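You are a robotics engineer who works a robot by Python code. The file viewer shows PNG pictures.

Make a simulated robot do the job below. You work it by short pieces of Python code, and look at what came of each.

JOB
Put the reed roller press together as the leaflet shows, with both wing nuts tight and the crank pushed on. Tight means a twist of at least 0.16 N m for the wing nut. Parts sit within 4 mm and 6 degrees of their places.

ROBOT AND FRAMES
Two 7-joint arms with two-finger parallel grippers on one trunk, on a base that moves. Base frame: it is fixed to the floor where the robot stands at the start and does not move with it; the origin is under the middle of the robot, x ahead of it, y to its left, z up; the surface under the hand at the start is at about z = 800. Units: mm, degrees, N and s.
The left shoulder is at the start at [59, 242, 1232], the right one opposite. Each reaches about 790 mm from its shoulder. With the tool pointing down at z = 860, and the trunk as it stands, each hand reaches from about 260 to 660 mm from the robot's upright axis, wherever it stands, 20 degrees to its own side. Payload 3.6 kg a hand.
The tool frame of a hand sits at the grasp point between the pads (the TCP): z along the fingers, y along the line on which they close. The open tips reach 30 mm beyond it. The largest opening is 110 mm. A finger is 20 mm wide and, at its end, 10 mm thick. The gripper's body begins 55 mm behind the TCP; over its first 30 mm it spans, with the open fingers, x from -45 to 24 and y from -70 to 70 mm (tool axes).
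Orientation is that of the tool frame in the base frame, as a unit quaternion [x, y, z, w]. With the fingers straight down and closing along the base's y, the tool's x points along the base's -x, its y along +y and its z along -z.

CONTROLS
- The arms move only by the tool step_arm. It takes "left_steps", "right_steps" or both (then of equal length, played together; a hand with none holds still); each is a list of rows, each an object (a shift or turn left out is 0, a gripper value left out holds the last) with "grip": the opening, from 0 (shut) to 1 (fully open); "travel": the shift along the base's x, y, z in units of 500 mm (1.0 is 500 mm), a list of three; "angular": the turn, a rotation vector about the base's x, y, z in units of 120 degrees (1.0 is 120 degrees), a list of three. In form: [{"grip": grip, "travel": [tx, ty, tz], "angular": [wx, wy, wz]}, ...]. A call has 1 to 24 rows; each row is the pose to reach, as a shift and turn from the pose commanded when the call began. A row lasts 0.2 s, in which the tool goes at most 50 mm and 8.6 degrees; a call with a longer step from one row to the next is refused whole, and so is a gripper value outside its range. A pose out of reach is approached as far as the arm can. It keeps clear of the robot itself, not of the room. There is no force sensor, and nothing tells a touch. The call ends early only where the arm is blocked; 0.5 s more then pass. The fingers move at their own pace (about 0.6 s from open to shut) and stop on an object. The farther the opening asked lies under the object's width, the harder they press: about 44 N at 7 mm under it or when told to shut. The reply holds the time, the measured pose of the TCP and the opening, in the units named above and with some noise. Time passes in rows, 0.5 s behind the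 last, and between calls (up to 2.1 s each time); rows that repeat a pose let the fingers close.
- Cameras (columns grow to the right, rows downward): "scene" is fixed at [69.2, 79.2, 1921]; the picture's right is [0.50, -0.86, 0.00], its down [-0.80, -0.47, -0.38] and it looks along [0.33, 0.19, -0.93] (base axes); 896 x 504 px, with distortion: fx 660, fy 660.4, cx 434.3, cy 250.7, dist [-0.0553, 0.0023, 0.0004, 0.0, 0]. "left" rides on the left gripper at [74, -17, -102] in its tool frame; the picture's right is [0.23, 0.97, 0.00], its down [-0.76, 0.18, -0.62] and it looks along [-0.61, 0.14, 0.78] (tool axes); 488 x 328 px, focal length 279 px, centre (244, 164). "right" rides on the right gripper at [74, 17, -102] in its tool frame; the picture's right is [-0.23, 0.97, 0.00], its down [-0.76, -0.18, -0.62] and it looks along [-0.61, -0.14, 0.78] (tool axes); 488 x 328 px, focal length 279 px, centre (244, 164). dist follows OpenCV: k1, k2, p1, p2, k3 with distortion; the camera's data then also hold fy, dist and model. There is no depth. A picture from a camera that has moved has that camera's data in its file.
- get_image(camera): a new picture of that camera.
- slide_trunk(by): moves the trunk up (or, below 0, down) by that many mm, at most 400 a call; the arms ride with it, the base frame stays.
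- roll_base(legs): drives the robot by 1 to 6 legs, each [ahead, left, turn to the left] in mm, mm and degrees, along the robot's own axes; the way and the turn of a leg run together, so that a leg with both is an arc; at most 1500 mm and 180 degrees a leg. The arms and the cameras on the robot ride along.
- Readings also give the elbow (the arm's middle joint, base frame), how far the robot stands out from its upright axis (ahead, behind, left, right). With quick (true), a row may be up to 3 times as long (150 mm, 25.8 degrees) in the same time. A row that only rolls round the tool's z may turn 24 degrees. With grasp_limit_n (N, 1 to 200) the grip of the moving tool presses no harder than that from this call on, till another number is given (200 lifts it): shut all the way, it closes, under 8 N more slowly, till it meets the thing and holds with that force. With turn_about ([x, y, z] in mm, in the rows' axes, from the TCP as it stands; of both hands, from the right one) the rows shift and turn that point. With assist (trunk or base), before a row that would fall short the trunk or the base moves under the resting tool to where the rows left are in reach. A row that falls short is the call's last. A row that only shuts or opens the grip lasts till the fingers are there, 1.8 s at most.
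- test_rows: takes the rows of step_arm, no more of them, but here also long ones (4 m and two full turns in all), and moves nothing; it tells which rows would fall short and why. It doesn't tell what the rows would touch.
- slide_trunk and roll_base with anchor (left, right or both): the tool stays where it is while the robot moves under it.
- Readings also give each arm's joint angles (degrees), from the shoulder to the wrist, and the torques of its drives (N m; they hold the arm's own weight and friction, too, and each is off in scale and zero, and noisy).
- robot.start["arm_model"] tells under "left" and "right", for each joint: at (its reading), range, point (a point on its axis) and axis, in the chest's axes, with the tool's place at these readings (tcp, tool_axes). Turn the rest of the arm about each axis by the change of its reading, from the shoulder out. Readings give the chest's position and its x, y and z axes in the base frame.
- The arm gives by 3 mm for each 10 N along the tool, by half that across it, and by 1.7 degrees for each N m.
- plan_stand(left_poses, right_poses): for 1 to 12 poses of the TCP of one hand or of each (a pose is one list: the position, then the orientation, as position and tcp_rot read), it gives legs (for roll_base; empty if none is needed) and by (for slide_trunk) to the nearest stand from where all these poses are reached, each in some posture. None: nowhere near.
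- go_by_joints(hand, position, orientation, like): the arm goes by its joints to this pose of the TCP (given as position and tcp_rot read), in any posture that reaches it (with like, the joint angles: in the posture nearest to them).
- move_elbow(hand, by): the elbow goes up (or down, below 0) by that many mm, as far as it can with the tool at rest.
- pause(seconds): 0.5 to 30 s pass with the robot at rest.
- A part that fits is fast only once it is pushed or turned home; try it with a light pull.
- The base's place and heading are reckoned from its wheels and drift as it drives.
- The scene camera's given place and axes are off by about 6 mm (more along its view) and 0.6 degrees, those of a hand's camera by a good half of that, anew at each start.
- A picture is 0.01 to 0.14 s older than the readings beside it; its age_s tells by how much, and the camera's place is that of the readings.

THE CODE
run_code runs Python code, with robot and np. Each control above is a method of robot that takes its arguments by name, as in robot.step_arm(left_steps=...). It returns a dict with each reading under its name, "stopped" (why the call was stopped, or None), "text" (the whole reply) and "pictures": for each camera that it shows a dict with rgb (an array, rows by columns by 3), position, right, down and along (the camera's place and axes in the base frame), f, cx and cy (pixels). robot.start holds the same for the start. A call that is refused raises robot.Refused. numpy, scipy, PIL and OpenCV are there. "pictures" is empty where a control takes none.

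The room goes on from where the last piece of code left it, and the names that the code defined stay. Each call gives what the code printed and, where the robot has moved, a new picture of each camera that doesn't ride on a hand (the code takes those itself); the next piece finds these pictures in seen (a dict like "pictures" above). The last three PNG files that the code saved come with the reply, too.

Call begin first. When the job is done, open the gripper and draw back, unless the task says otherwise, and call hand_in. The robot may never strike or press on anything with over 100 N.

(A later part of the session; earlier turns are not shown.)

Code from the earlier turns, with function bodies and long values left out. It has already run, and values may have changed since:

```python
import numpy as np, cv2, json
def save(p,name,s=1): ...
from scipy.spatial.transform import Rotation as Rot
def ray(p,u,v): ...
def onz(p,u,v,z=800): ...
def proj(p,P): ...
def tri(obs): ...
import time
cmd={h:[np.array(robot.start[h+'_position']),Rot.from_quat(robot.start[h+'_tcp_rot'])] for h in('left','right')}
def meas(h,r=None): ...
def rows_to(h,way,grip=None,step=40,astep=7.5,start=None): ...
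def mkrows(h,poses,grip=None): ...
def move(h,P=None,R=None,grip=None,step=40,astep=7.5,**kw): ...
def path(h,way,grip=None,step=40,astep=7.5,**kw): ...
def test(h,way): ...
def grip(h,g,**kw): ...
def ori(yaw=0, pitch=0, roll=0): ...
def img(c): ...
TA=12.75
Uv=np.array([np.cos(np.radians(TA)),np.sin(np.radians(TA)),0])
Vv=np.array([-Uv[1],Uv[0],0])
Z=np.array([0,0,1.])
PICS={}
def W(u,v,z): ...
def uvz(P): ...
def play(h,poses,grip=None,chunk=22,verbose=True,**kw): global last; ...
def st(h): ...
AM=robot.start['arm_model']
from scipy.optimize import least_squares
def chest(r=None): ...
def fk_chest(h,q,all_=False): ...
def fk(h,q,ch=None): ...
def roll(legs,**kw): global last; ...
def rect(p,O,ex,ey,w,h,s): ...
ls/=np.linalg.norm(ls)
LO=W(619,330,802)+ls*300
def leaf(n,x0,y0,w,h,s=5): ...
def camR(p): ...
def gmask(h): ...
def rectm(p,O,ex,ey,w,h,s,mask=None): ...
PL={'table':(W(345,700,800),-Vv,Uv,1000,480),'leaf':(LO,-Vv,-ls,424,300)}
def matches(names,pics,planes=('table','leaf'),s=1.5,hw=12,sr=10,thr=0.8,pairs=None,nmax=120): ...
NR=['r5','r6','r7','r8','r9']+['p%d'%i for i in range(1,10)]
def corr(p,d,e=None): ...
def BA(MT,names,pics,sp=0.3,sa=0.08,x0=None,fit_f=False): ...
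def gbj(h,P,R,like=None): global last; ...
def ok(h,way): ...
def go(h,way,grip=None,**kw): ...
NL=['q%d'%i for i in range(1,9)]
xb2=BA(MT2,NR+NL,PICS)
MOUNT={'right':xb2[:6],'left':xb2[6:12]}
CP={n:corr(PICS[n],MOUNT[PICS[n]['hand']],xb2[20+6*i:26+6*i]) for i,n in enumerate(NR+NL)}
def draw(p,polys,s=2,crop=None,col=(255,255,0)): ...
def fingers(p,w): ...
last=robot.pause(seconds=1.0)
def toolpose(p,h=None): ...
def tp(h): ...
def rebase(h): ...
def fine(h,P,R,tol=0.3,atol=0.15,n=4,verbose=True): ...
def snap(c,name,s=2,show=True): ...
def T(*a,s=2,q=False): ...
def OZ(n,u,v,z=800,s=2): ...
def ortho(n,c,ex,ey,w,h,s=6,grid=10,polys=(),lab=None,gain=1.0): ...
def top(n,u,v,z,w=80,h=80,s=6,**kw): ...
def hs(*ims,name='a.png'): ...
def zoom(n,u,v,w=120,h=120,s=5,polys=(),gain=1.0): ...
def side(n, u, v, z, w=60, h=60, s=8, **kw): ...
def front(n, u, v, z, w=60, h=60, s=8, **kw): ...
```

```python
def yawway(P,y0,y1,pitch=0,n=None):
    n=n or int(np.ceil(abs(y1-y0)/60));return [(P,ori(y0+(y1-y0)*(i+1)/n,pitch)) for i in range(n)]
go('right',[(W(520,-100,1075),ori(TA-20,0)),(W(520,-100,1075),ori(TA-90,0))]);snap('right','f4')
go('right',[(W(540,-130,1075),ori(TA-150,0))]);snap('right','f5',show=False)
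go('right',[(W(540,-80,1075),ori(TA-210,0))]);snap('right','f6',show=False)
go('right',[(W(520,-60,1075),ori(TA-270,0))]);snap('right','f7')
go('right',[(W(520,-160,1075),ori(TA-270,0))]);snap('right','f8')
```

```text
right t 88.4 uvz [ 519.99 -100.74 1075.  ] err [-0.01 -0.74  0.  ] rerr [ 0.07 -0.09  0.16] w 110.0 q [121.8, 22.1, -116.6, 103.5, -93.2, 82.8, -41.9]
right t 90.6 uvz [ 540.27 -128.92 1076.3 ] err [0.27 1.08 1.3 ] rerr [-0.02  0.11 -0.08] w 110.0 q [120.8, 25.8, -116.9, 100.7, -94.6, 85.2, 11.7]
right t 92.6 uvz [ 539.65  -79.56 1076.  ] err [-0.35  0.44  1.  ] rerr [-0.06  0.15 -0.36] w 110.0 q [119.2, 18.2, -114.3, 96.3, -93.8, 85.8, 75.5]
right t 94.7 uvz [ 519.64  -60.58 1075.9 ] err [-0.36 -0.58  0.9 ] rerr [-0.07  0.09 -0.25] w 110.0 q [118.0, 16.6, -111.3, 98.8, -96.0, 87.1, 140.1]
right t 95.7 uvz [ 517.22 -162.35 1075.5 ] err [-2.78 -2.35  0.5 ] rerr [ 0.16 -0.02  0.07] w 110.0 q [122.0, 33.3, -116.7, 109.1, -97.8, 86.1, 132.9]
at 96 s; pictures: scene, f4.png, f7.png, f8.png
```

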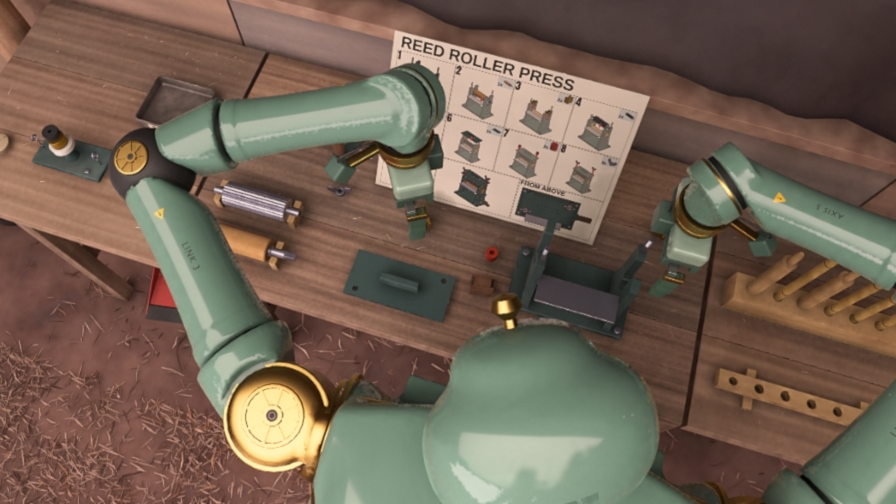

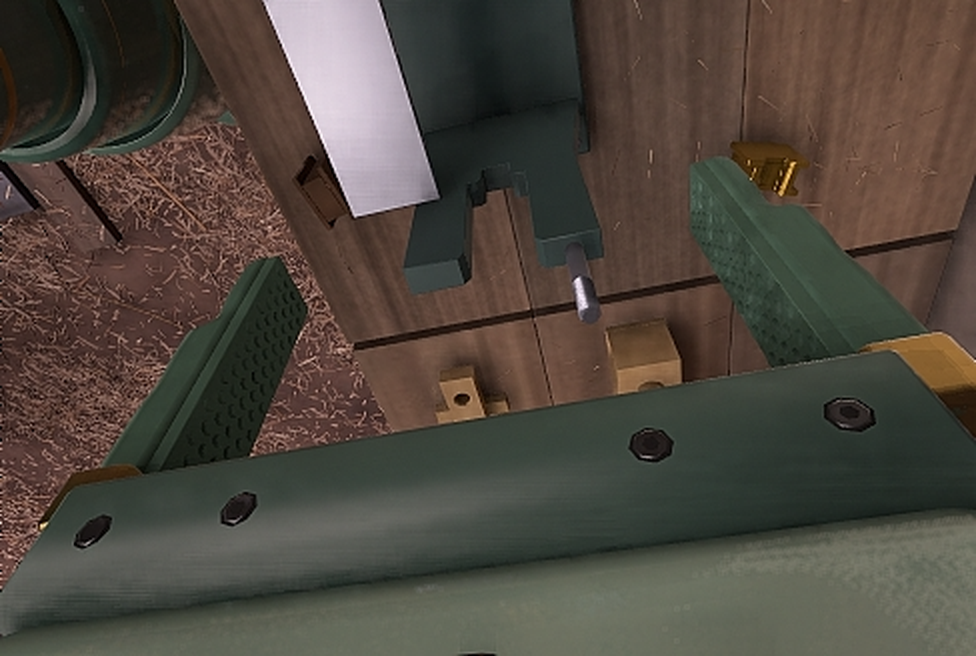

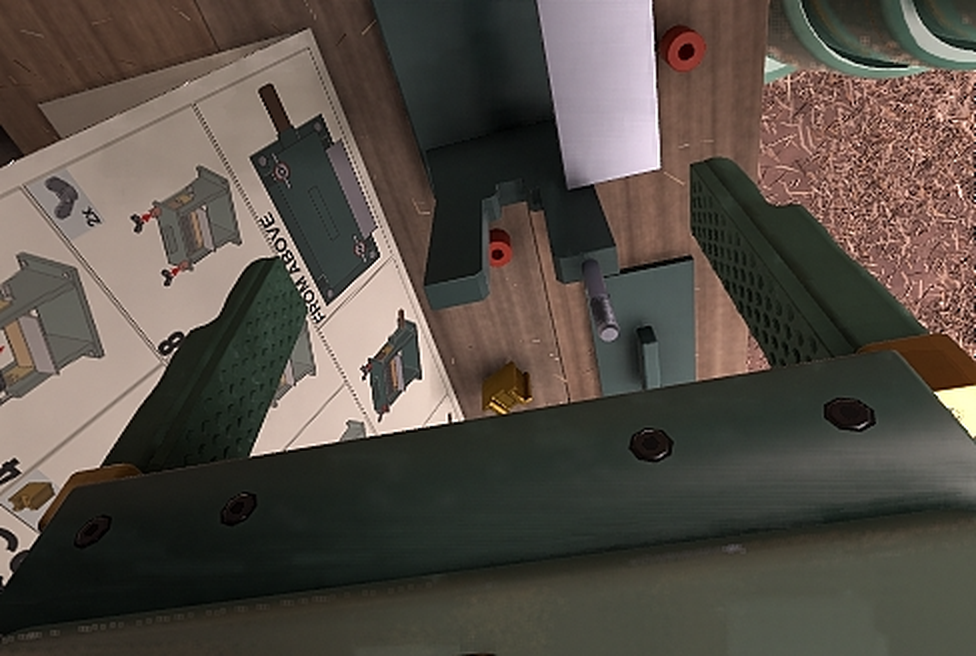

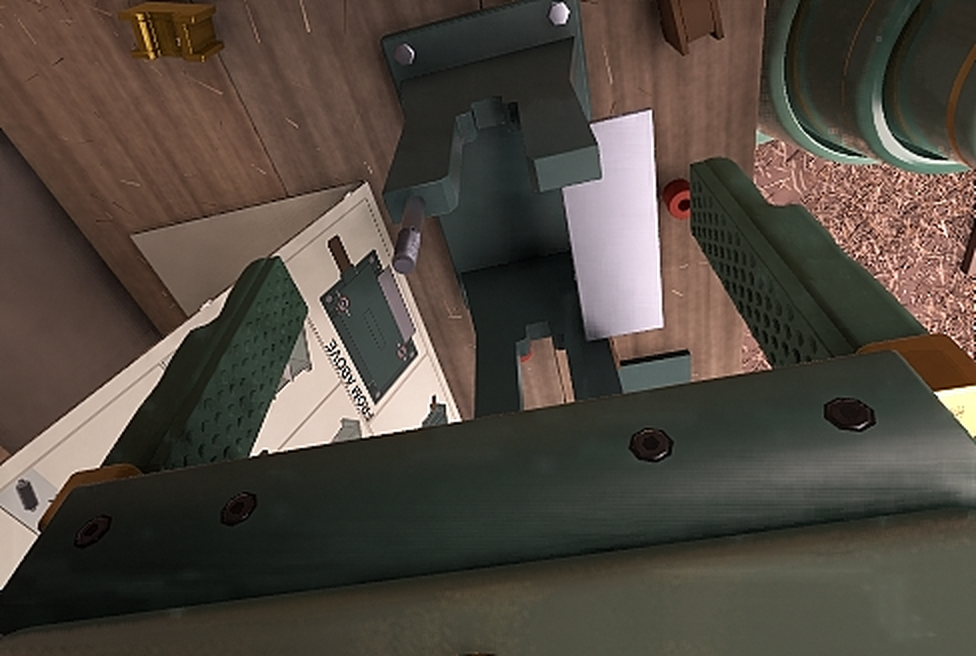

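```python
MAP={n:CP[n] for n in NR+NL}
LO2=LO;nl=np.cross(-Vv,-ls)
n1=nl+Vv*xb2[13]/100+ls*xb2[14]/100;n1/=np.linalg.norm(n1);Ol=W(690,120,932)+nl*xb2[15]
ex_=-Vv+n1*(Vv@n1);ex_/=np.linalg.norm(ex_);ey_=np.cross(n1,ex_)
PL['leaf']=(LO-n1*((LO-Ol)@n1),ex_,ey_,424,300);PL['table']=(W(345,700,800.5),-Vv,Uv,1100,480)
def xf(p,o):  # map <- odometry frame ; o=(du,dv,dth) about (520,-75)
    c=W(520,-75,0);R=Rot.from_euler('z',o[2],degrees=True);q=dict(p)
    q['position']=c+R.apply(p['position']-c)+W(o[0],o[1],0)
    for k in('right','down','along'): q[k]=R.apply(p[k])
    return q
def localize(names,refs=None,o0=np.zeros(3),sr=10):
    refs=refs or list(MAP);pics={n:MAP[n] for n in refs};pics.update({n:xf(CP[n],o0) for n in names})
    M=matches(names+refs,pics,pairs=lambda a,b:(a in names)!=(b in names),sr=sr,nmax=60)
    def f(o):
        r=[];cams={n:xf(CP[n],o) for n in names}
        for pl,a,b,ua,ub in M:
            O,ex,ey,_,_=PL[pl];nn=np.cross(ex,ey);oo,d=ray(MAP[b],*ub);X=oo+d*((O-oo)@nn)/(d@nn);r.append(proj(cams[a],X)[0]-ua)
        f.r=np.array(r);return f.r.ravel()
    s=least_squares(f,o0,loss='cauchy',f_scale=0.5);f(s.x);rn=np.linalg.norm(f.r,axis=1)
    print('odo',s.x,'n',len(M),'med',np.median(rn),'inl',(rn<1).mean());return s.x
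NF=['f%d'%i for i in range(1,9)]
o1=localize(NF,NR)
print('stud R');T('f1',398,352,'f3',440,326,'f4',589,316,'f8',403,267)
print('stud L');T('f1',737,151,'f2',487,142,'f7',608,334)
print('tray');T('f2',261,228,'f4',353,217,'f8',651,110,'f1',369,47);T('f2',340,272,'f4',440,201,'f1',400,138);T('f7',660,168,'f8',662,326,'f3',821,98);T('f7',568,189,'f8',586,339,'f1',646,81)
print('rack');OZ('f4',606,330,800);OZ('f4',665,320,800);OZ('f3',145,37,800);OZ('f3',143,115,800)
```

```text
odo [-1.62 -0.76  0.16] n 300 med 0.6898022222785278 inl 0.77
stud R
uvz [ 546.09 -147.27 1027.13] [1.34, 0.51, 0.73, 1.39]
stud L
uvz [ 487.31   -2.52 1026.42] [1.49, 1.07, 0.6]
tray
uvz [ 442.43 -139.22  921.82] [0.9, 1.13, 1.31, 1.68]
uvz [ 487.45 -139.78  922.16] [1.24, 1.91, 1.96]
uvz [443.7   -9.74 921.62] [0.82, 0.73, 0.92]
uvz [489.09  -9.22 919.57] [0.63, 0.85, 0.3]
rack
f4 (606, 330) uvz [ 570.09 -349.07  800.  ]
f4 (665, 320) uvz [ 621.02 -350.02  800.  ]
f3 (145, 37) uvz [ 572.92 -343.25  800.  ]
f3 (143, 115) uvz [ 623.69 -344.25  800.  ]
at 96 s; pictures: none, as the robot has not moved
```

```python
STAND={n:0 for n in NR+NL};STAND.update({n:1 for n in NF})
pics=dict(MAP);pics.update({n:xf(CP[n],o1) for n in NF})
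t0=time.time();MT3=matches(NF+NR+NL,pics,sr=6,nmax=80);print(len(MT3),time.time()-t0)
def BA2(MT,names,sp=0.3,sa=0.08,fit_f=False,x0=None):
    idx={n:i for i,n in enumerate(names)};ia=np.array([idx[m[1]] for m in MT]);ib=np.array([idx[m[2]] for m in MT])
    ua=np.array([m[3] for m in MT]);ub=np.array([m[4] for m in MT]);isl=np.array([m[0]=='leaf' for m in MT])
    N=len(names);NS=max(STAND[n] for n in names);K=22+3*NS
    def cams_(x):
        out=[]
        for i,n in enumerate(names):
            c=corr(PICS[n],x[0:6] if PICS[n]['hand']=='right' else x[6:12],x[K+6*i:K+6+6*i])
            if STAND[n]: c=xf(c,x[22+3*(STAND[n]-1):25+3*(STAND[n]-1)])
            out.append(c)
        return out
    def f(x):
        cams=cams_(x)
        Pp=np.array([c['position'] for c in cams]);Cc=np.array([camR(c) for c in cams])
        n1=nl+Vv*x[13]/100+ls*x[14]/100;n0=Z+Uv*x[16]/100+Vv*x[17]/100
        n=np.where(isl[:,None],n1,n0);O=np.where(isl[:,None],W(690,120,932)+nl*x[15],W(500,200,800+x[12]))
        ff=279+x[18];c0=np.array([244,164])+x[20:22]
        d=np.einsum('nij,nj->ni',Cc[ia],np.c_[(ua-c0)/ff,np.ones(len(ua))]);X=Pp[ia]+d*(((O-Pp[ia])*n).sum(1)/(d*n).sum(1))[:,None]
        Y=np.einsum('nji,nj->ni',Cc[ib],X-Pp[ib]);r=(Y[:,:2]/Y[:,2:]*ff+c0-ub)
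        rn=np.linalg.norm(r,axis=1);f.rn=rn;w=np.sqrt(np.log1p((rn/0.5)**2))/np.maximum(rn,1e-9)
        e=x[K:].reshape(N,6)/np.array([sp]*3+[sa]*3)
        return np.r_[(r*w[:,None]).ravel()*0.7,e.ravel(),x[:12]/np.array([6,6,6,.5,.5,.5]*2),x[16:18]/0.1,x[18]/(3 if fit_f else 0.01),x[19],x[20:22]/(1 if fit_f else 0.01)]
    if x0 is None:
        x0=np.zeros(K+6*N);x0[:18]=xb2[:18];x0[22:25]=o1
    s=least_squares(f,x0,max_nfev=25)
    f(s.x);x=s.x;cov=np.linalg.pinv(s.jac.T@s.jac);sd=np.sqrt(np.diag(cov))
    print('cost',s.cost);print('R mount',x[:6],'+-',sd[:6]);print('L mount',x[6:12],'+-',sd[6:12]);print('planes',x[12:22],'stand',x[22:K],'median res',np.median(f.rn),'inl',(f.rn<1).mean());print('pose dev rms',x[K:].reshape(N,6).std(0))
    return x,dict(zip(names,cams_(x)))
ALL=NF+NR+NL
x3,C3=BA2(MT3,ALL)
x4,C4=BA2(MT3,ALL,fit_f=True,x0=x3)
print(x3[25:].reshape(-1,6)[:8])
```

```text
1792 45.889857053756714
cost 252.1600259844303
R mount [ 1.77  1.24 -3.94 -0.03  0.04  0.54] +- [0.18 0.33 0.25 0.04 0.04 0.04]
L mount [ 4.19  2.34  9.97  0.09 -0.09  0.13] +- [0.3  0.44 0.31 0.08 0.06 0.05]
planes [ 0.55 -0.35 -2.69 -0.49  0.02  0.07  0.   -0.   -0.   -0.  ] stand [-1.86 -0.1   0.05] median res 0.16267925520360788 inl 0.9118303571428571
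pose dev rms [0.27 0.24 0.27 0.05 0.07 0.04]
cost 248.65047512736524
R mount [ 1.43  1.16 -3.9   0.03  0.    0.56] +- [0.24 0.33 0.37 0.06 0.04 0.04]
L mount [ 3.73  2.29 10.03  0.16 -0.11  0.15] +- [0.35 0.45 0.41 0.09 0.06 0.05]
planes [ 0.51 -0.37 -2.79 -0.45  0.02  0.06  0.07 -0.   -0.44 -0.34] stand [-2.07 -0.19  0.05] median res 0.16147984697774603 inl 0.9123883928571429
pose dev rms [0.26 0.25 0.27 0.05 0.07 0.03]
[[ 0.2  -0.07  0.11 -0.02 -0.11 -0.02]
 [-0.    0.11 -0.29  0.04  0.05  0.04]
 [ 0.03 -0.39  0.08 -0.07  0.02 -0.05]
 [ 0.09  0.23 -0.03  0.1  -0.05  0.08]
 [-0.06  0.02  0.01  0.01  0.03 -0.03]
 [ 0.19  0.01  0.12 -0.07 -0.02  0.  ]
 [-0.25  0.37 -0.28  0.06  0.08 -0.01]
 [-0.21 -0.29  0.03 -0.11  0.08  0.  ]]
at 96 s; pictures: none, as the robot has not moved
```

```python
MOUNT={'right':x4[:6],'left':x4[6:12]};ODO=x4[22:25].copy()
def intr(p):
    p['cx'],p['cy'],p['f']=243.56,163.66,279.07;return p
for n in ALL:
    t_=toolpose(xf(PICS[n],ODO) if STAND[n] else PICS[n])
    CP[n]=intr(C4[n]);CP[n]['tcp'],CP[n]['R']=t_
MAP={n:CP[n] for n in ALL}
n1=nl+Vv*x4[13]/100+ls*x4[14]/100;n1/=np.linalg.norm(n1);Ol=W(690,120,932)+nl*x4[15]
ex_=-Vv+n1*(Vv@n1);ex_/=np.linalg.norm(ex_);ey_=np.cross(n1,ex_)
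PL['leaf']=(LO-n1*((LO-Ol)@n1),ex_,ey_,424,300)
def tp(h): return toolpose(xf(img(h),ODO),h)
def snap(c,name,s=2,show=True):
    p=img(c)
    if c!='scene':
        p['hand']=c;PICS[name]=p;q=xf(p,ODO);q['tcp'],q['R']=toolpose(q);q['w']=last[c+'_gripper_width']
        p=CP[name]=intr(corr(q,MOUNT[c]))
    else: PICS[name]=CP[name]=p
    if show: save(p,name+'.png',s)
    return p
rebase('left');rebase('right')
print('stud R');T('f1',398,352,'f3',440,326,'f4',589,316,'f8',403,267)
print('stud L');T('f1',737,151,'f2',487,142,'f7',608,334)
go('right',[(W(520,-215,1075),ori(TA-270,15)),(W(520,-215,1000),ori(TA-270,25))]);snap('right','f9')
go('right',[(W(520,-215,950),ori(TA-270,25))]);snap('right','f10')
hs(side('f9',518,-154,960,110,140,7,gain=1.8),side('f10',518,-154,960,110,140,7,gain=1.8))
```

```text
stud R
uvz [ 544.47 -147.74 1026.56] [0.67, 0.25, 0.34, 0.68]
stud L
uvz [ 485.23   -2.61 1026.73] [0.98, 0.69, 0.42]
right t 96.9 uvz [ 522.27 -215.27  998.5 ] err [ 2.27 -0.27 -1.5 ] rerr [ 0.22 -0.04 -0.28] w 110.0 q [105.0, 54.8, -113.7, 109.2, -89.1, 62.8, 118.1]
right t 97.7 uvz [ 523.97 -214.53  948.2 ] err [ 3.97  0.47 -1.8 ] rerr [ 0.15  0.04 -0.26] w 110.0 q [98.2, 52.8, -114.6, 106.0, -91.0, 56.8, 118.5]
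at 98 s; pictures: scene, f9.png, f10.png, a.png
```

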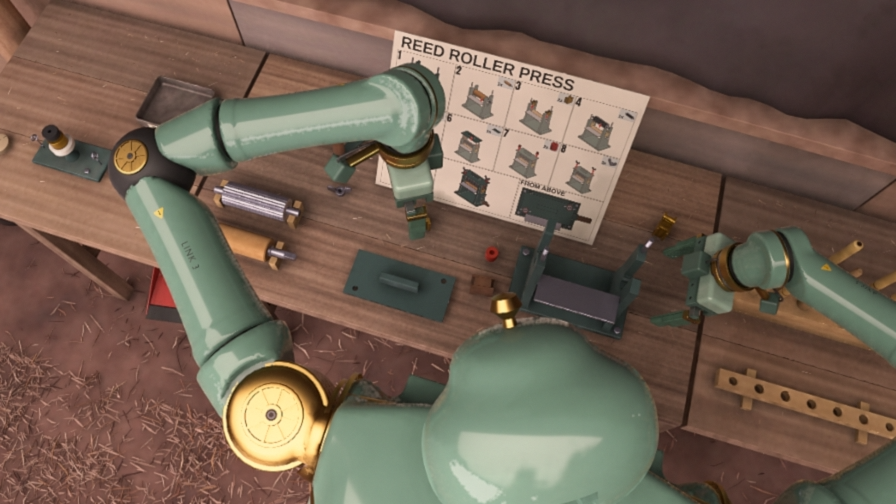

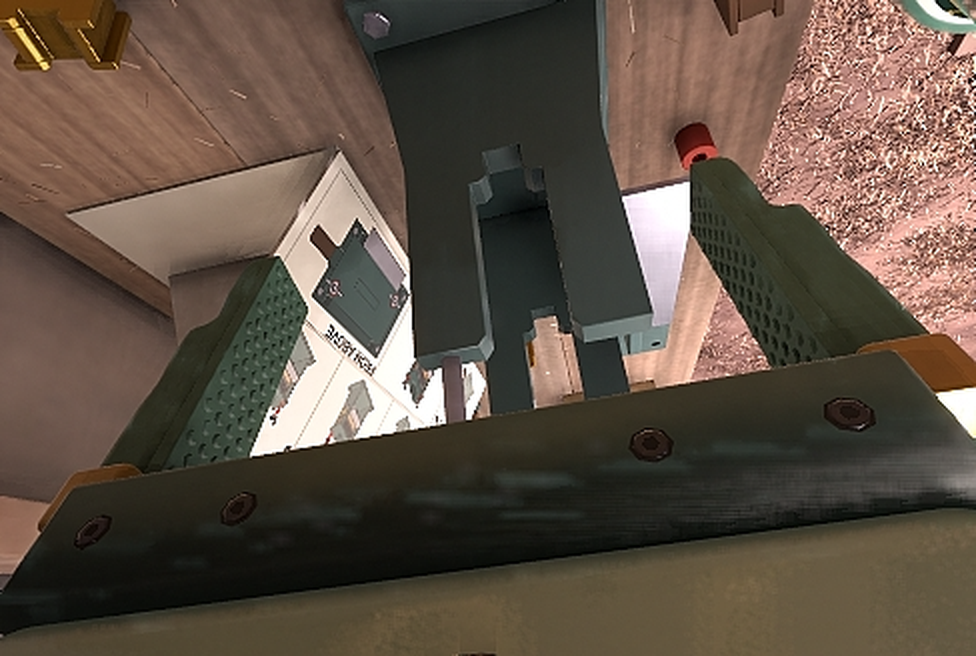

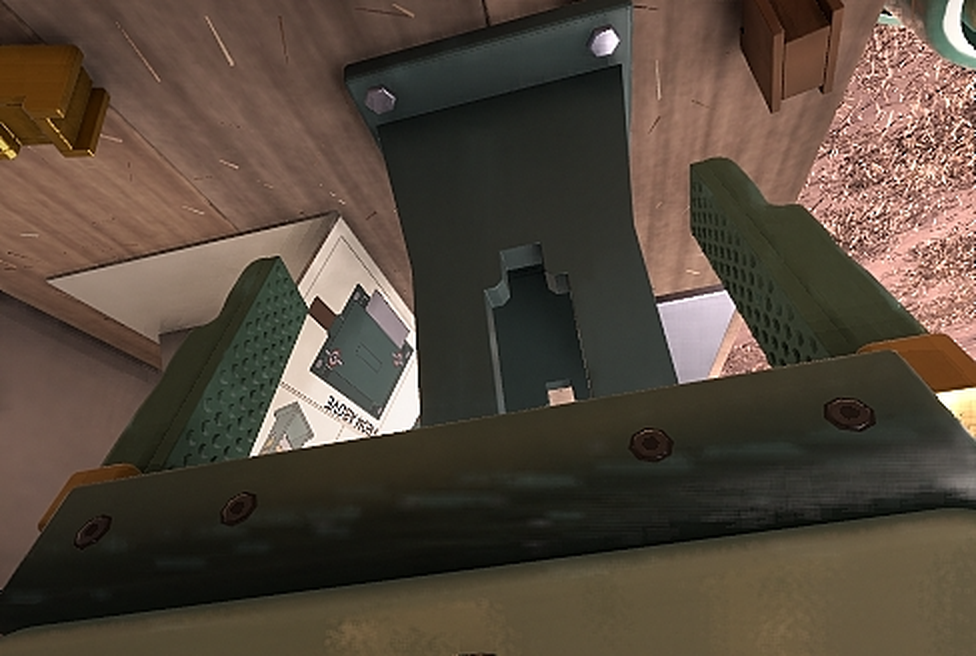

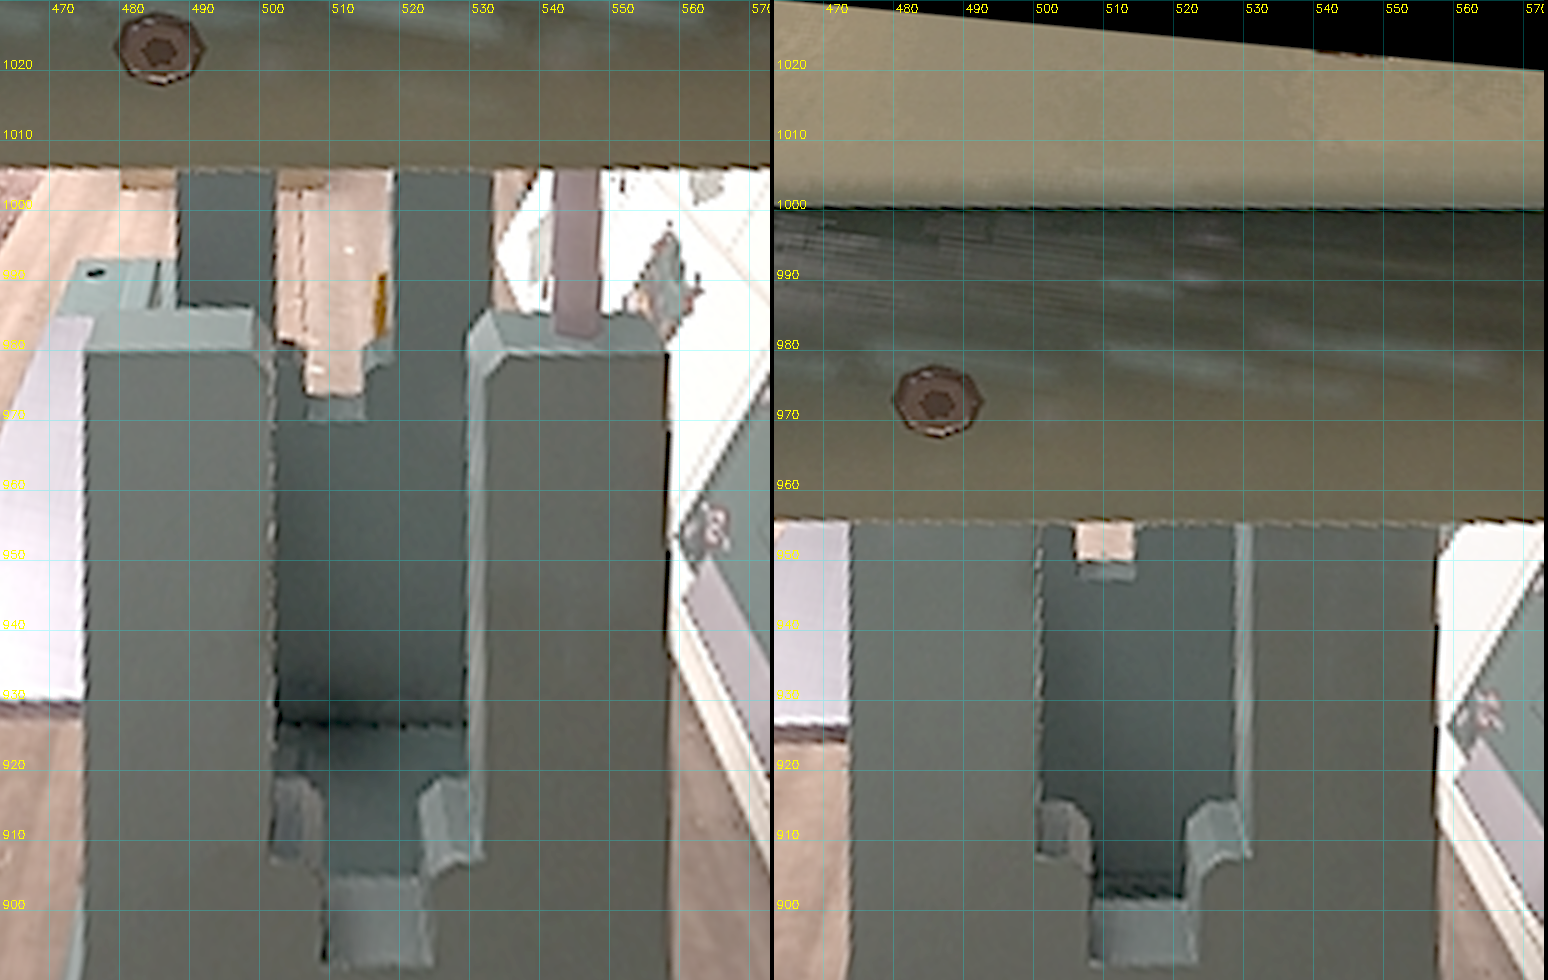

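```python
hs(*[top(n,515,-148,979.5,40,110,7,grid=10,gain=1.8) for n in('f1','f3','f4','f8','f9')])
hs(*[top(n,515,-3,979.5,40,110,7,grid=10,gain=1.8) for n in('f1','f2','f7','f6','f5')],name='b.png')
hs(*[top(n,475,-75,921.5,150,90,4,grid=10,gain=1.3) for n in('f2','f8')],name='c.png')
```

```text
at 98 s; pictures: a.png, b.png, c.png
```

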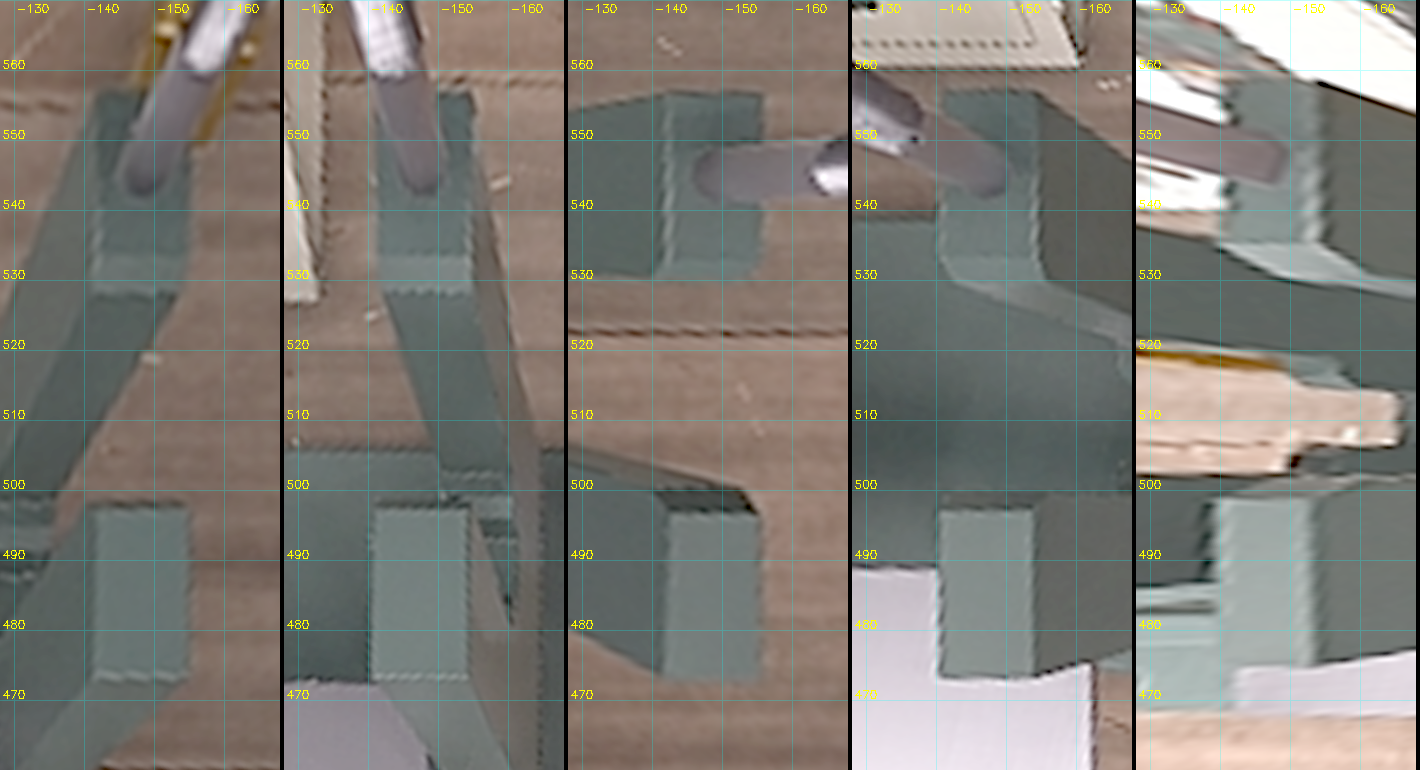

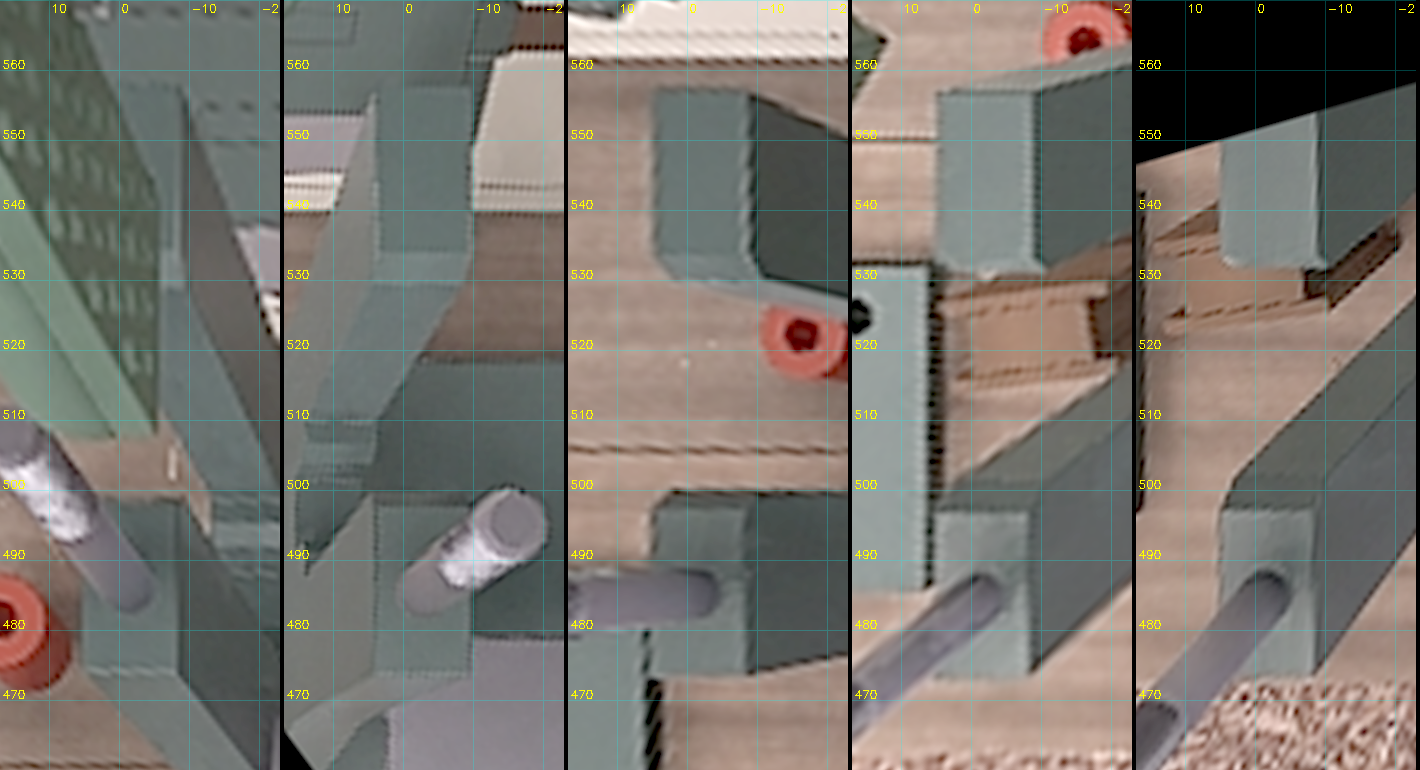

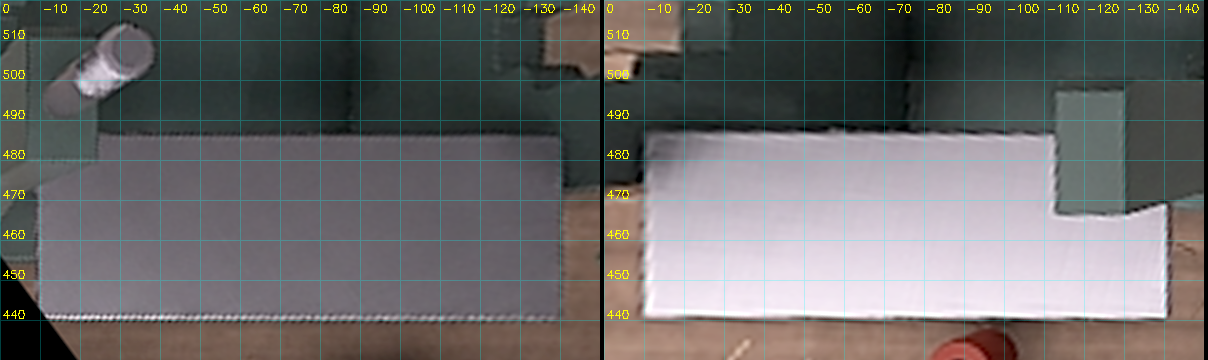

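```python
FU,FV=515.15,-74.9
def settle(t=0.5):
    global last
    last=robot.pause(seconds=t)
def look(c,name,**kw):
    settle();return snap(c,name,**kw)
def frm(x,z):
    x=np.array(x,float);z=np.array(z,float);z/=np.linalg.norm(z);x-=z*(x@z);x/=np.linalg.norm(x)
    return Rot.from_matrix(np.stack([x,np.cross(z,x),z],1))
def lean(th,x=Vv):  # hand leans toward +U by th, tool x along V
    t=np.radians(th);return frm(x.copy(),-np.sin(t)*Uv-np.cos(t)*Z)
go('right',[(W(520,-230,1080),ori(TA-270,15))])
go('left',[(W(440,400,1080),ori(TA-30,0)),(W(430,470,920),ori(TA,0))]);look('left','o1',show=False)
go('left',[(W(430,560,920),ori(TA,0))]);look('left','o2',show=False)
go('left',[(W(423,540,930),ori(TA-90,0))]);look('left','o3',show=False)
save(np.vstack([top(n,423,505,829.5,230,60,6,grid=10) for n in('o1','o2','o3')]),'a.png')
```

```text
right t 99.1 uvz [ 522.99 -231.12 1079.3 ] err [ 2.99 -1.12 -0.7 ] rerr [-0.14 -0.17 -0.16] w 110.0 q [118.5, 52.8, -114.3, 110.5, -93.1, 80.4, 118.4]
left t 102.4 uvz [433.55 469.7  921.  ] err [ 3.55 -0.3   1.  ] rerr [0.25 0.2  0.11] w 109.9 q [76.2, 87.3, -93.6, 106.3, 104.9, -80.7, 43.7]
left t 103.9 uvz [432.24 558.58 919.6 ] err [ 2.24 -1.42 -0.4 ] rerr [ 0.03  0.23 -0.01] w 109.9 q [74.4, 88.7, -91.7, 89.9, 111.8, -79.0, 23.8]
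left t 107.2 uvz [426.68 539.02 929.4 ] err [ 3.68 -0.98 -0.6 ] rerr [ 0.16 -0.02 -0.41] w 109.9 q [70.5, 90.7, -86.8, 96.0, 110.5, -80.3, -61.7]
at 108 s; pictures: scene, a.png
```

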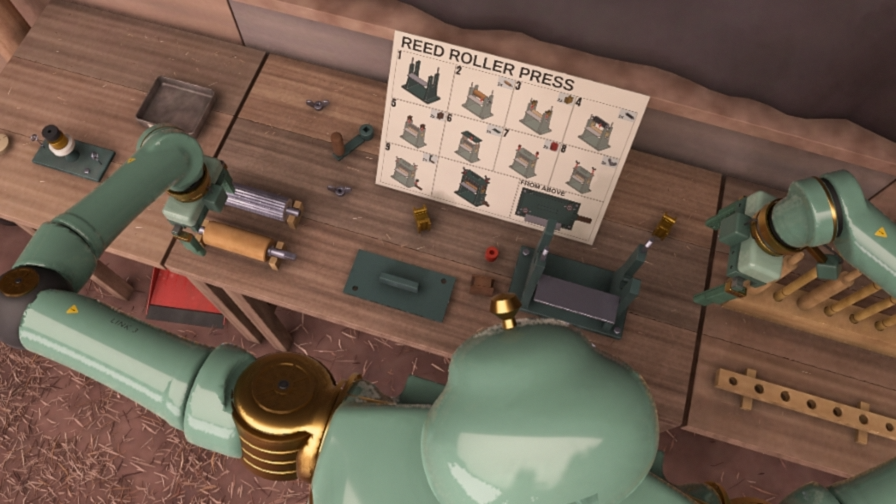

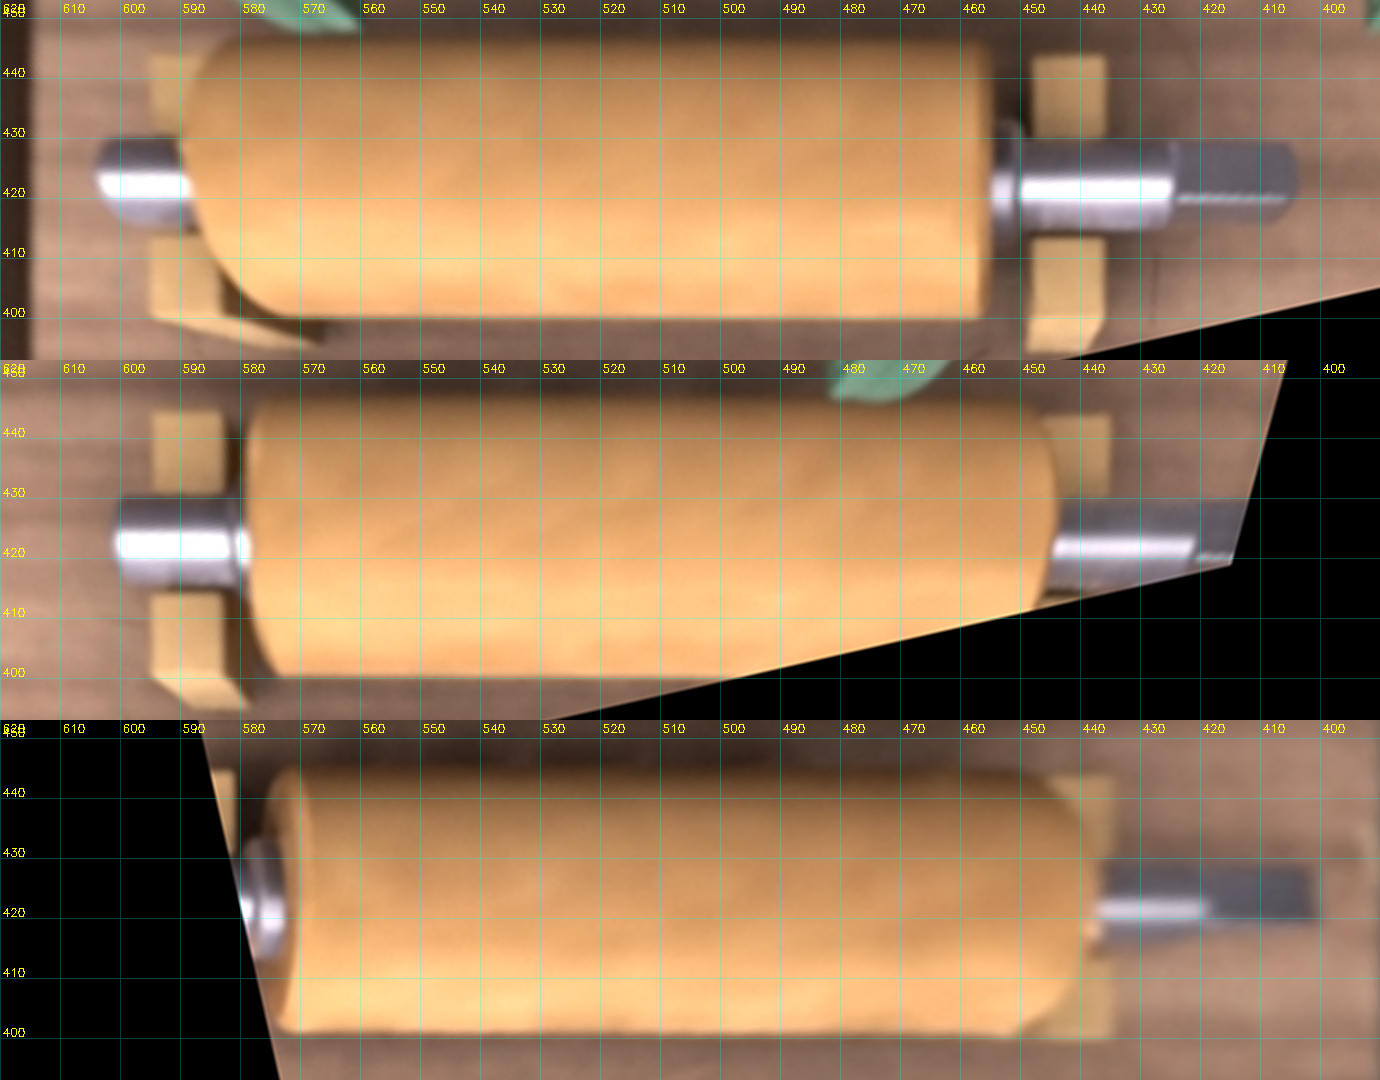

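```python
def fitcyl(obs,z0):
    def f(x):
        r=[]
        for n,u,sg in obs:
            c=uvz(CP[n]['position'])[[0,2]];d=np.array([u,z0])-c;d/=np.linalg.norm(d);nn=np.array([-d[1],d[0]])
            r.append((x[:2]-c)@nn+sg*x[2])
        return r
    s=least_squares(f,[obs[0][1],z0,22]);print(s.x,np.array(f(s.x)));return s.x
fitcyl([('o1',400,-1),('o1',446,1),('o2',400.2,-1),('o2',446.2,1),('o3',401,-1),('o3',444.7,1)],829.5)
RO=W(422.3,515,829.5)
Rg=lean(-38);zt=Rg.apply([0,0,1]);Pg=RO-zt*26
print(uvz(Pg),uvz(zt))
test('left',[(Pg-zt*70,Rg),(Pg,Rg),(Pg+Z*250,Rg)])
Rp=lean(45);Pp=W(FU,FV,899.3)-Rp.apply([0,0,26])
for h in('left','right'):
    print(robot.plan_stand(**{h+'_poses':[list(Pp)+list(Rp.as_quat()),list(Pp+Z*160)+list(Rp.as_quat())]})['text'])
```

```text
[422.8  827.88  21.92] [ 0.14  0.05 -0.08 -0.11 -0.06  0.06]
[406.29 515.   849.99] [ 0.62 -0.   -0.79]
every row is in reach
legs: [[150.0, 0.0, 0.0]]
by: -100.0
legs: [[75.0, 0.0, 0.0]]
by: -100.0
at 108 s; pictures: scene
```

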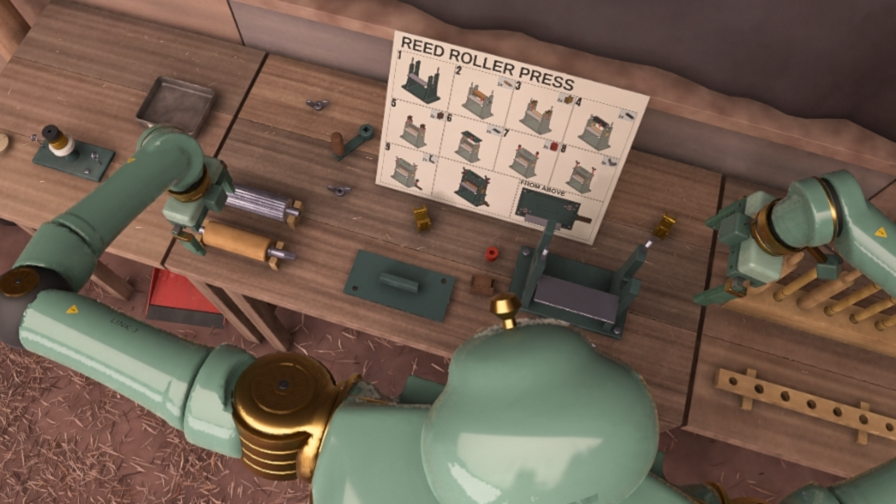

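```python
rng=np.random.default_rng(0)
def ik(h,P,R,q0=None,du=0,dv=0,dz=0,margin=4,ntry=1,wq=0.002):
    c,C=chest();c=c+W(du,dv,dz);Pc=C.T@(np.array(P)-c);Rc=C.T@R.as_matrix();rg=np.array(AM[h]['range'])
    best=[]
    for k in range(ntry):
        qq=np.array(last[h+'_joint angles'] if q0 is None else q0,float) if k==0 else rng.uniform(rg[:,0]+10,rg[:,1]-10)
        qq=np.clip(qq,rg[:,0]+margin+.1,rg[:,1]-margin-.1)
        def f(q):
            p,r=fk_chest(h,q);return np.r_[p-Pc,np.degrees(Rot.from_matrix(r@Rc.T).as_rotvec())*3,(q-qq)*wq]
        s=least_squares(f,qq,bounds=(rg[:,0]+margin,rg[:,1]-margin),max_nfev=60)
        e=np.linalg.norm(s.fun[:6]);pts=fk_chest(h,s.x,True)[2];best.append((e,s.x,uvz(c+pts[3]@C.T)))
    return sorted(best,key=lambda t:t[0])
for h in('left','right'):
    a=np.array(AM[h]['axis']);print(h,np.degrees(np.arccos([a[i]@a[i+1] for i in range(6)])))
for du,dv in((0,-230),(40,-230),(70,-230),(40,-300)):
    for zz in(0,140):
        e,q,el=ik('left',Pp+Z*zz,Rp,[110,20,-110,70,120,-120,20],du,dv)[0];print(du,dv,zz,round(e,1),q,el)
```

```text
left [90.   90.   90.   90.   59.99 59.99]
right [90.   90.   90.   90.   59.99 59.99]
0 -230 0 3.2 [  73.92   17.16  -83.24   50.24  160.   -149.45    7.6 ] [ 418.44   57.21 1127.32]
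0 -230 140 49.5 [  93.45   31.55  -92.35   80.83  160.   -129.8     9.39] [ 413.76  131.26 1225.75]
40 -230 0 0.0 [  79.52   24.36  -98.08   66.63  160.   -130.68    0.69] [ 455.82   95.23 1151.54]
40 -230 140 44.7 [  96.19   35.95  -96.85   91.9   160.   -122.8    10.06] [ 442.56  152.56 1236.87]
70 -230 0 0.0 [  80.42   28.66 -100.61   77.07  157.36 -123.7     1.19] [ 478.56  117.31 1157.04]
70 -230 140 40.5 [  98.2    38.55  -99.85   99.15  160.   -118.28   10.64] [ 464.9   164.81 1244.5 ]
40 -300 0 0.0 [  81.6    32.45 -101.84   68.39  160.   -131.13   -6.17] [ 441.4    66.19 1164.35]
40 -300 140 45.7 [ 103.84   43.43 -107.84   93.5   160.   -121.79   -0.29] [ 417.57  117.21 1264.11]
at 108 s; pictures: none, as the robot has not moved
```

```python
def rp(th,z,back=0,e=26,v=FV,u=FU):
    R=lean(th);return W(u,v,z)-R.apply([0,0,e+back]),R
seq=[rp(10,1060),rp(20,960),rp(43,915),rp(43,899),rp(43,899,25)]
for du,dv,dz in((40,-150,0),(40,-230,0),(60,-150,0),(60,-230,0),(40,-230,50),(40,-230,-50),(60,-230,50)):
    q=[110,20,-110,70,120,-120,20];out=[]
    for P,R in seq:
        e,q,el=ik('left',P,R,q,du,dv,dz,margin=6)[0];out.append((round(e,1),int(q[3]),int(q[4]),int(q[5])))
    print(du,dv,dz,out,el)
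go('right',[(W(400,-330,1080),ori(TA-270,15)),(W(330,-330,1000),ori(TA-270,15))]);look('right','g1')
hs(side('g1',280,-20,800,300,400,2,grid=50))
```

```text
40 -150 0 [(np.float64(0.0), 105, 142, -107), (np.float64(0.0), 95, 137, -105), (np.float64(0.0), 64, 157, -135), (np.float64(0.0), 62, 155, -135), (np.float64(2.3), 59, 157, -143)] [ 462.34  112.64 1125.99]
40 -230 0 [(np.float64(0.0), 111, 142, -109), (np.float64(0.0), 100, 137, -105), (np.float64(1.7), 72, 157, -135), (np.float64(0.0), 69, 156, -135), (np.float64(4.8), 67, 157, -138)] [ 452.41   97.88 1144.02]
60 -150 0 [(np.float64(0.0), 110, 141, -107), (np.float64(0.0), 100, 136, -104), (np.float64(0.0), 72, 157, -125), (np.float64(0.0), 70, 155, -125), (np.float64(0.0), 66, 157, -137)] [ 481.59  128.89 1131.03]
60 -230 0 [(np.float64(0.0), 116, 142, -109), (np.float64(0.0), 105, 136, -105), (np.float64(0.0), 78, 157, -122), (np.float64(0.0), 76, 155, -121), (np.float64(2.0), 73, 157, -134)] [ 468.19  111.7  1148.01]
40 -230 50 [(np.float64(0.0), 111, 133, -105), (np.float64(0.0), 97, 130, -101), (np.float64(0.0), 64, 154, -120), (np.float64(0.0), 61, 152, -120), (np.float64(0.0), 57, 156, -124)] [ 461.47   72.16 1196.3 ]
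40 -230 -50 [(np.float64(0.0), 109, 151, -113), (np.float64(0.0), 102, 145, -109), (np.float64(17.8), 82, 157, -128), (np.float64(12.6), 79, 157, -130), (np.float64(21.0), 77, 157, -131)] [ 452.13  123.01 1131.66]
60 -230 50 [(np.float64(0.0), 116, 133, -104), (np.float64(0.0), 102, 128, -101), (np.float64(0.0), 71, 152, -117), (np.float64(0.0), 68, 150, -116), (np.float64(0.0), 65, 154, -120)] [ 476.22   90.81 1197.86]
STOPPED None [('right hand out of reach, approached as far as the arm can', 'row 7 (row 7: joint 4 at its end (1 is at the shoulder); short by 8.0 mm and 0.0 degrees)')]
right t 109.5 uvz [ 338.18 -329.66 1004.7 ] err [8.18 0.34 4.7 ] rerr [-0.21 -0.08 -0.15] w 110.0 q [117.9, 97.3, -123.5, 144.0, -116.9, 88.6, 110.2]
Traceback (most recent call last):
  File "code35", line 10, in <module>
    go('right',[(W(400,-330,1080),ori(TA-270,15)),(W(330,-330,1000),ori(TA-270,15))]);look('right','g1')
    ~~^^^^^^^^^^^^^^^^^^^^^^^^^^^^^^^^^^^^^^^^^^^^^^^^^^^^^^^^^^^^^^^^^^^^^^^^^^^^^^^
  File "code20", line 12, in go
    return path(h,way,grip,**kw)
  File "code3", line 50, in path
    return play(h,rows_to(h,way,step=step,astep=astep),grip,**kw)
  File "code7", line 12, in play
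    print('STOPPED',last['stopped'],[(k,last[k]) for k in bad]); st(h); sync(h); raise RuntimeError('stopped')
                                                                                 ^^^^^^^^^^^^^^^^^^^^^^^^^^^^^
RuntimeError: stopped
at 109 s; pictures: scene
```

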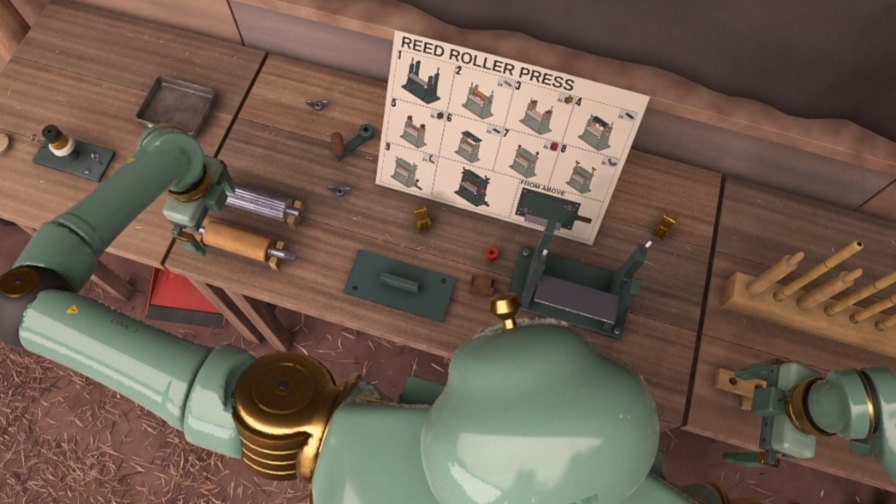

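```python
look('right','g1');hs(side('g1',280,-20,700,400,500,1.6,grid=50))
go('right',[(W(470,-290,1120),ori(TA-270,10))])
print(last['text'])
```

```text
right t 111.9 uvz [ 474.03 -290.27 1119.8 ] err [ 4.03 -0.27 -0.2 ] rerr [ 0.61 -0.03 -0.11] w 110.0 q [126.0, 65.2, -112.8, 119.2, -99.4, 96.0, 111.5]
t: 111.9
left_position: [297.4, 620.0, 929.1]
left_tcp_rot: [0.626, 0.78, 0.0, -0.002]
left_gripper_width: 109.9
left_joint angles: [70.3, 90.4, -87.0, 95.7, 110.4, -80.0, -61.6]
left_joint torques: [6.9, 7.64, 6.45, -0.65, -0.06, 0.11, 0.03]
left_elbow: [33.7, 554.8, 1229.4]
right_position: [526.4, -178.5, 1119.8]
right_tcp_rot: [0.777, -0.622, -0.072, -0.058]
right_gripper_width: 110.0
right_joint angles: [126.0, 65.2, -112.8, 119.2, -99.4, 96.0, 111.5]
right_joint torques: [9.52, -3.36, 6.88, -1.51, 0.02, -0.14, -0.07]
right_elbow: [381.1, -458.1, 1309.6]
right joints allow a turn about the tool's z of: [60.0, -280.0]
trunk travel left (down, up): [-354.0, 409.0]
robot x, y, heading: [76.1, -2.1, 12.8]
stands out: [469.0, 297.0, 657.0, 585.0]
chest position: [113.5, 8.1, 1242.3]
chest axes: [[0.9705, 0.2184, -0.1026], [-0.2196, 0.9756, 0.0], [0.1001, 0.0225, 0.9947]]
at 112 s; pictures: scene, g1.png, a.png
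```

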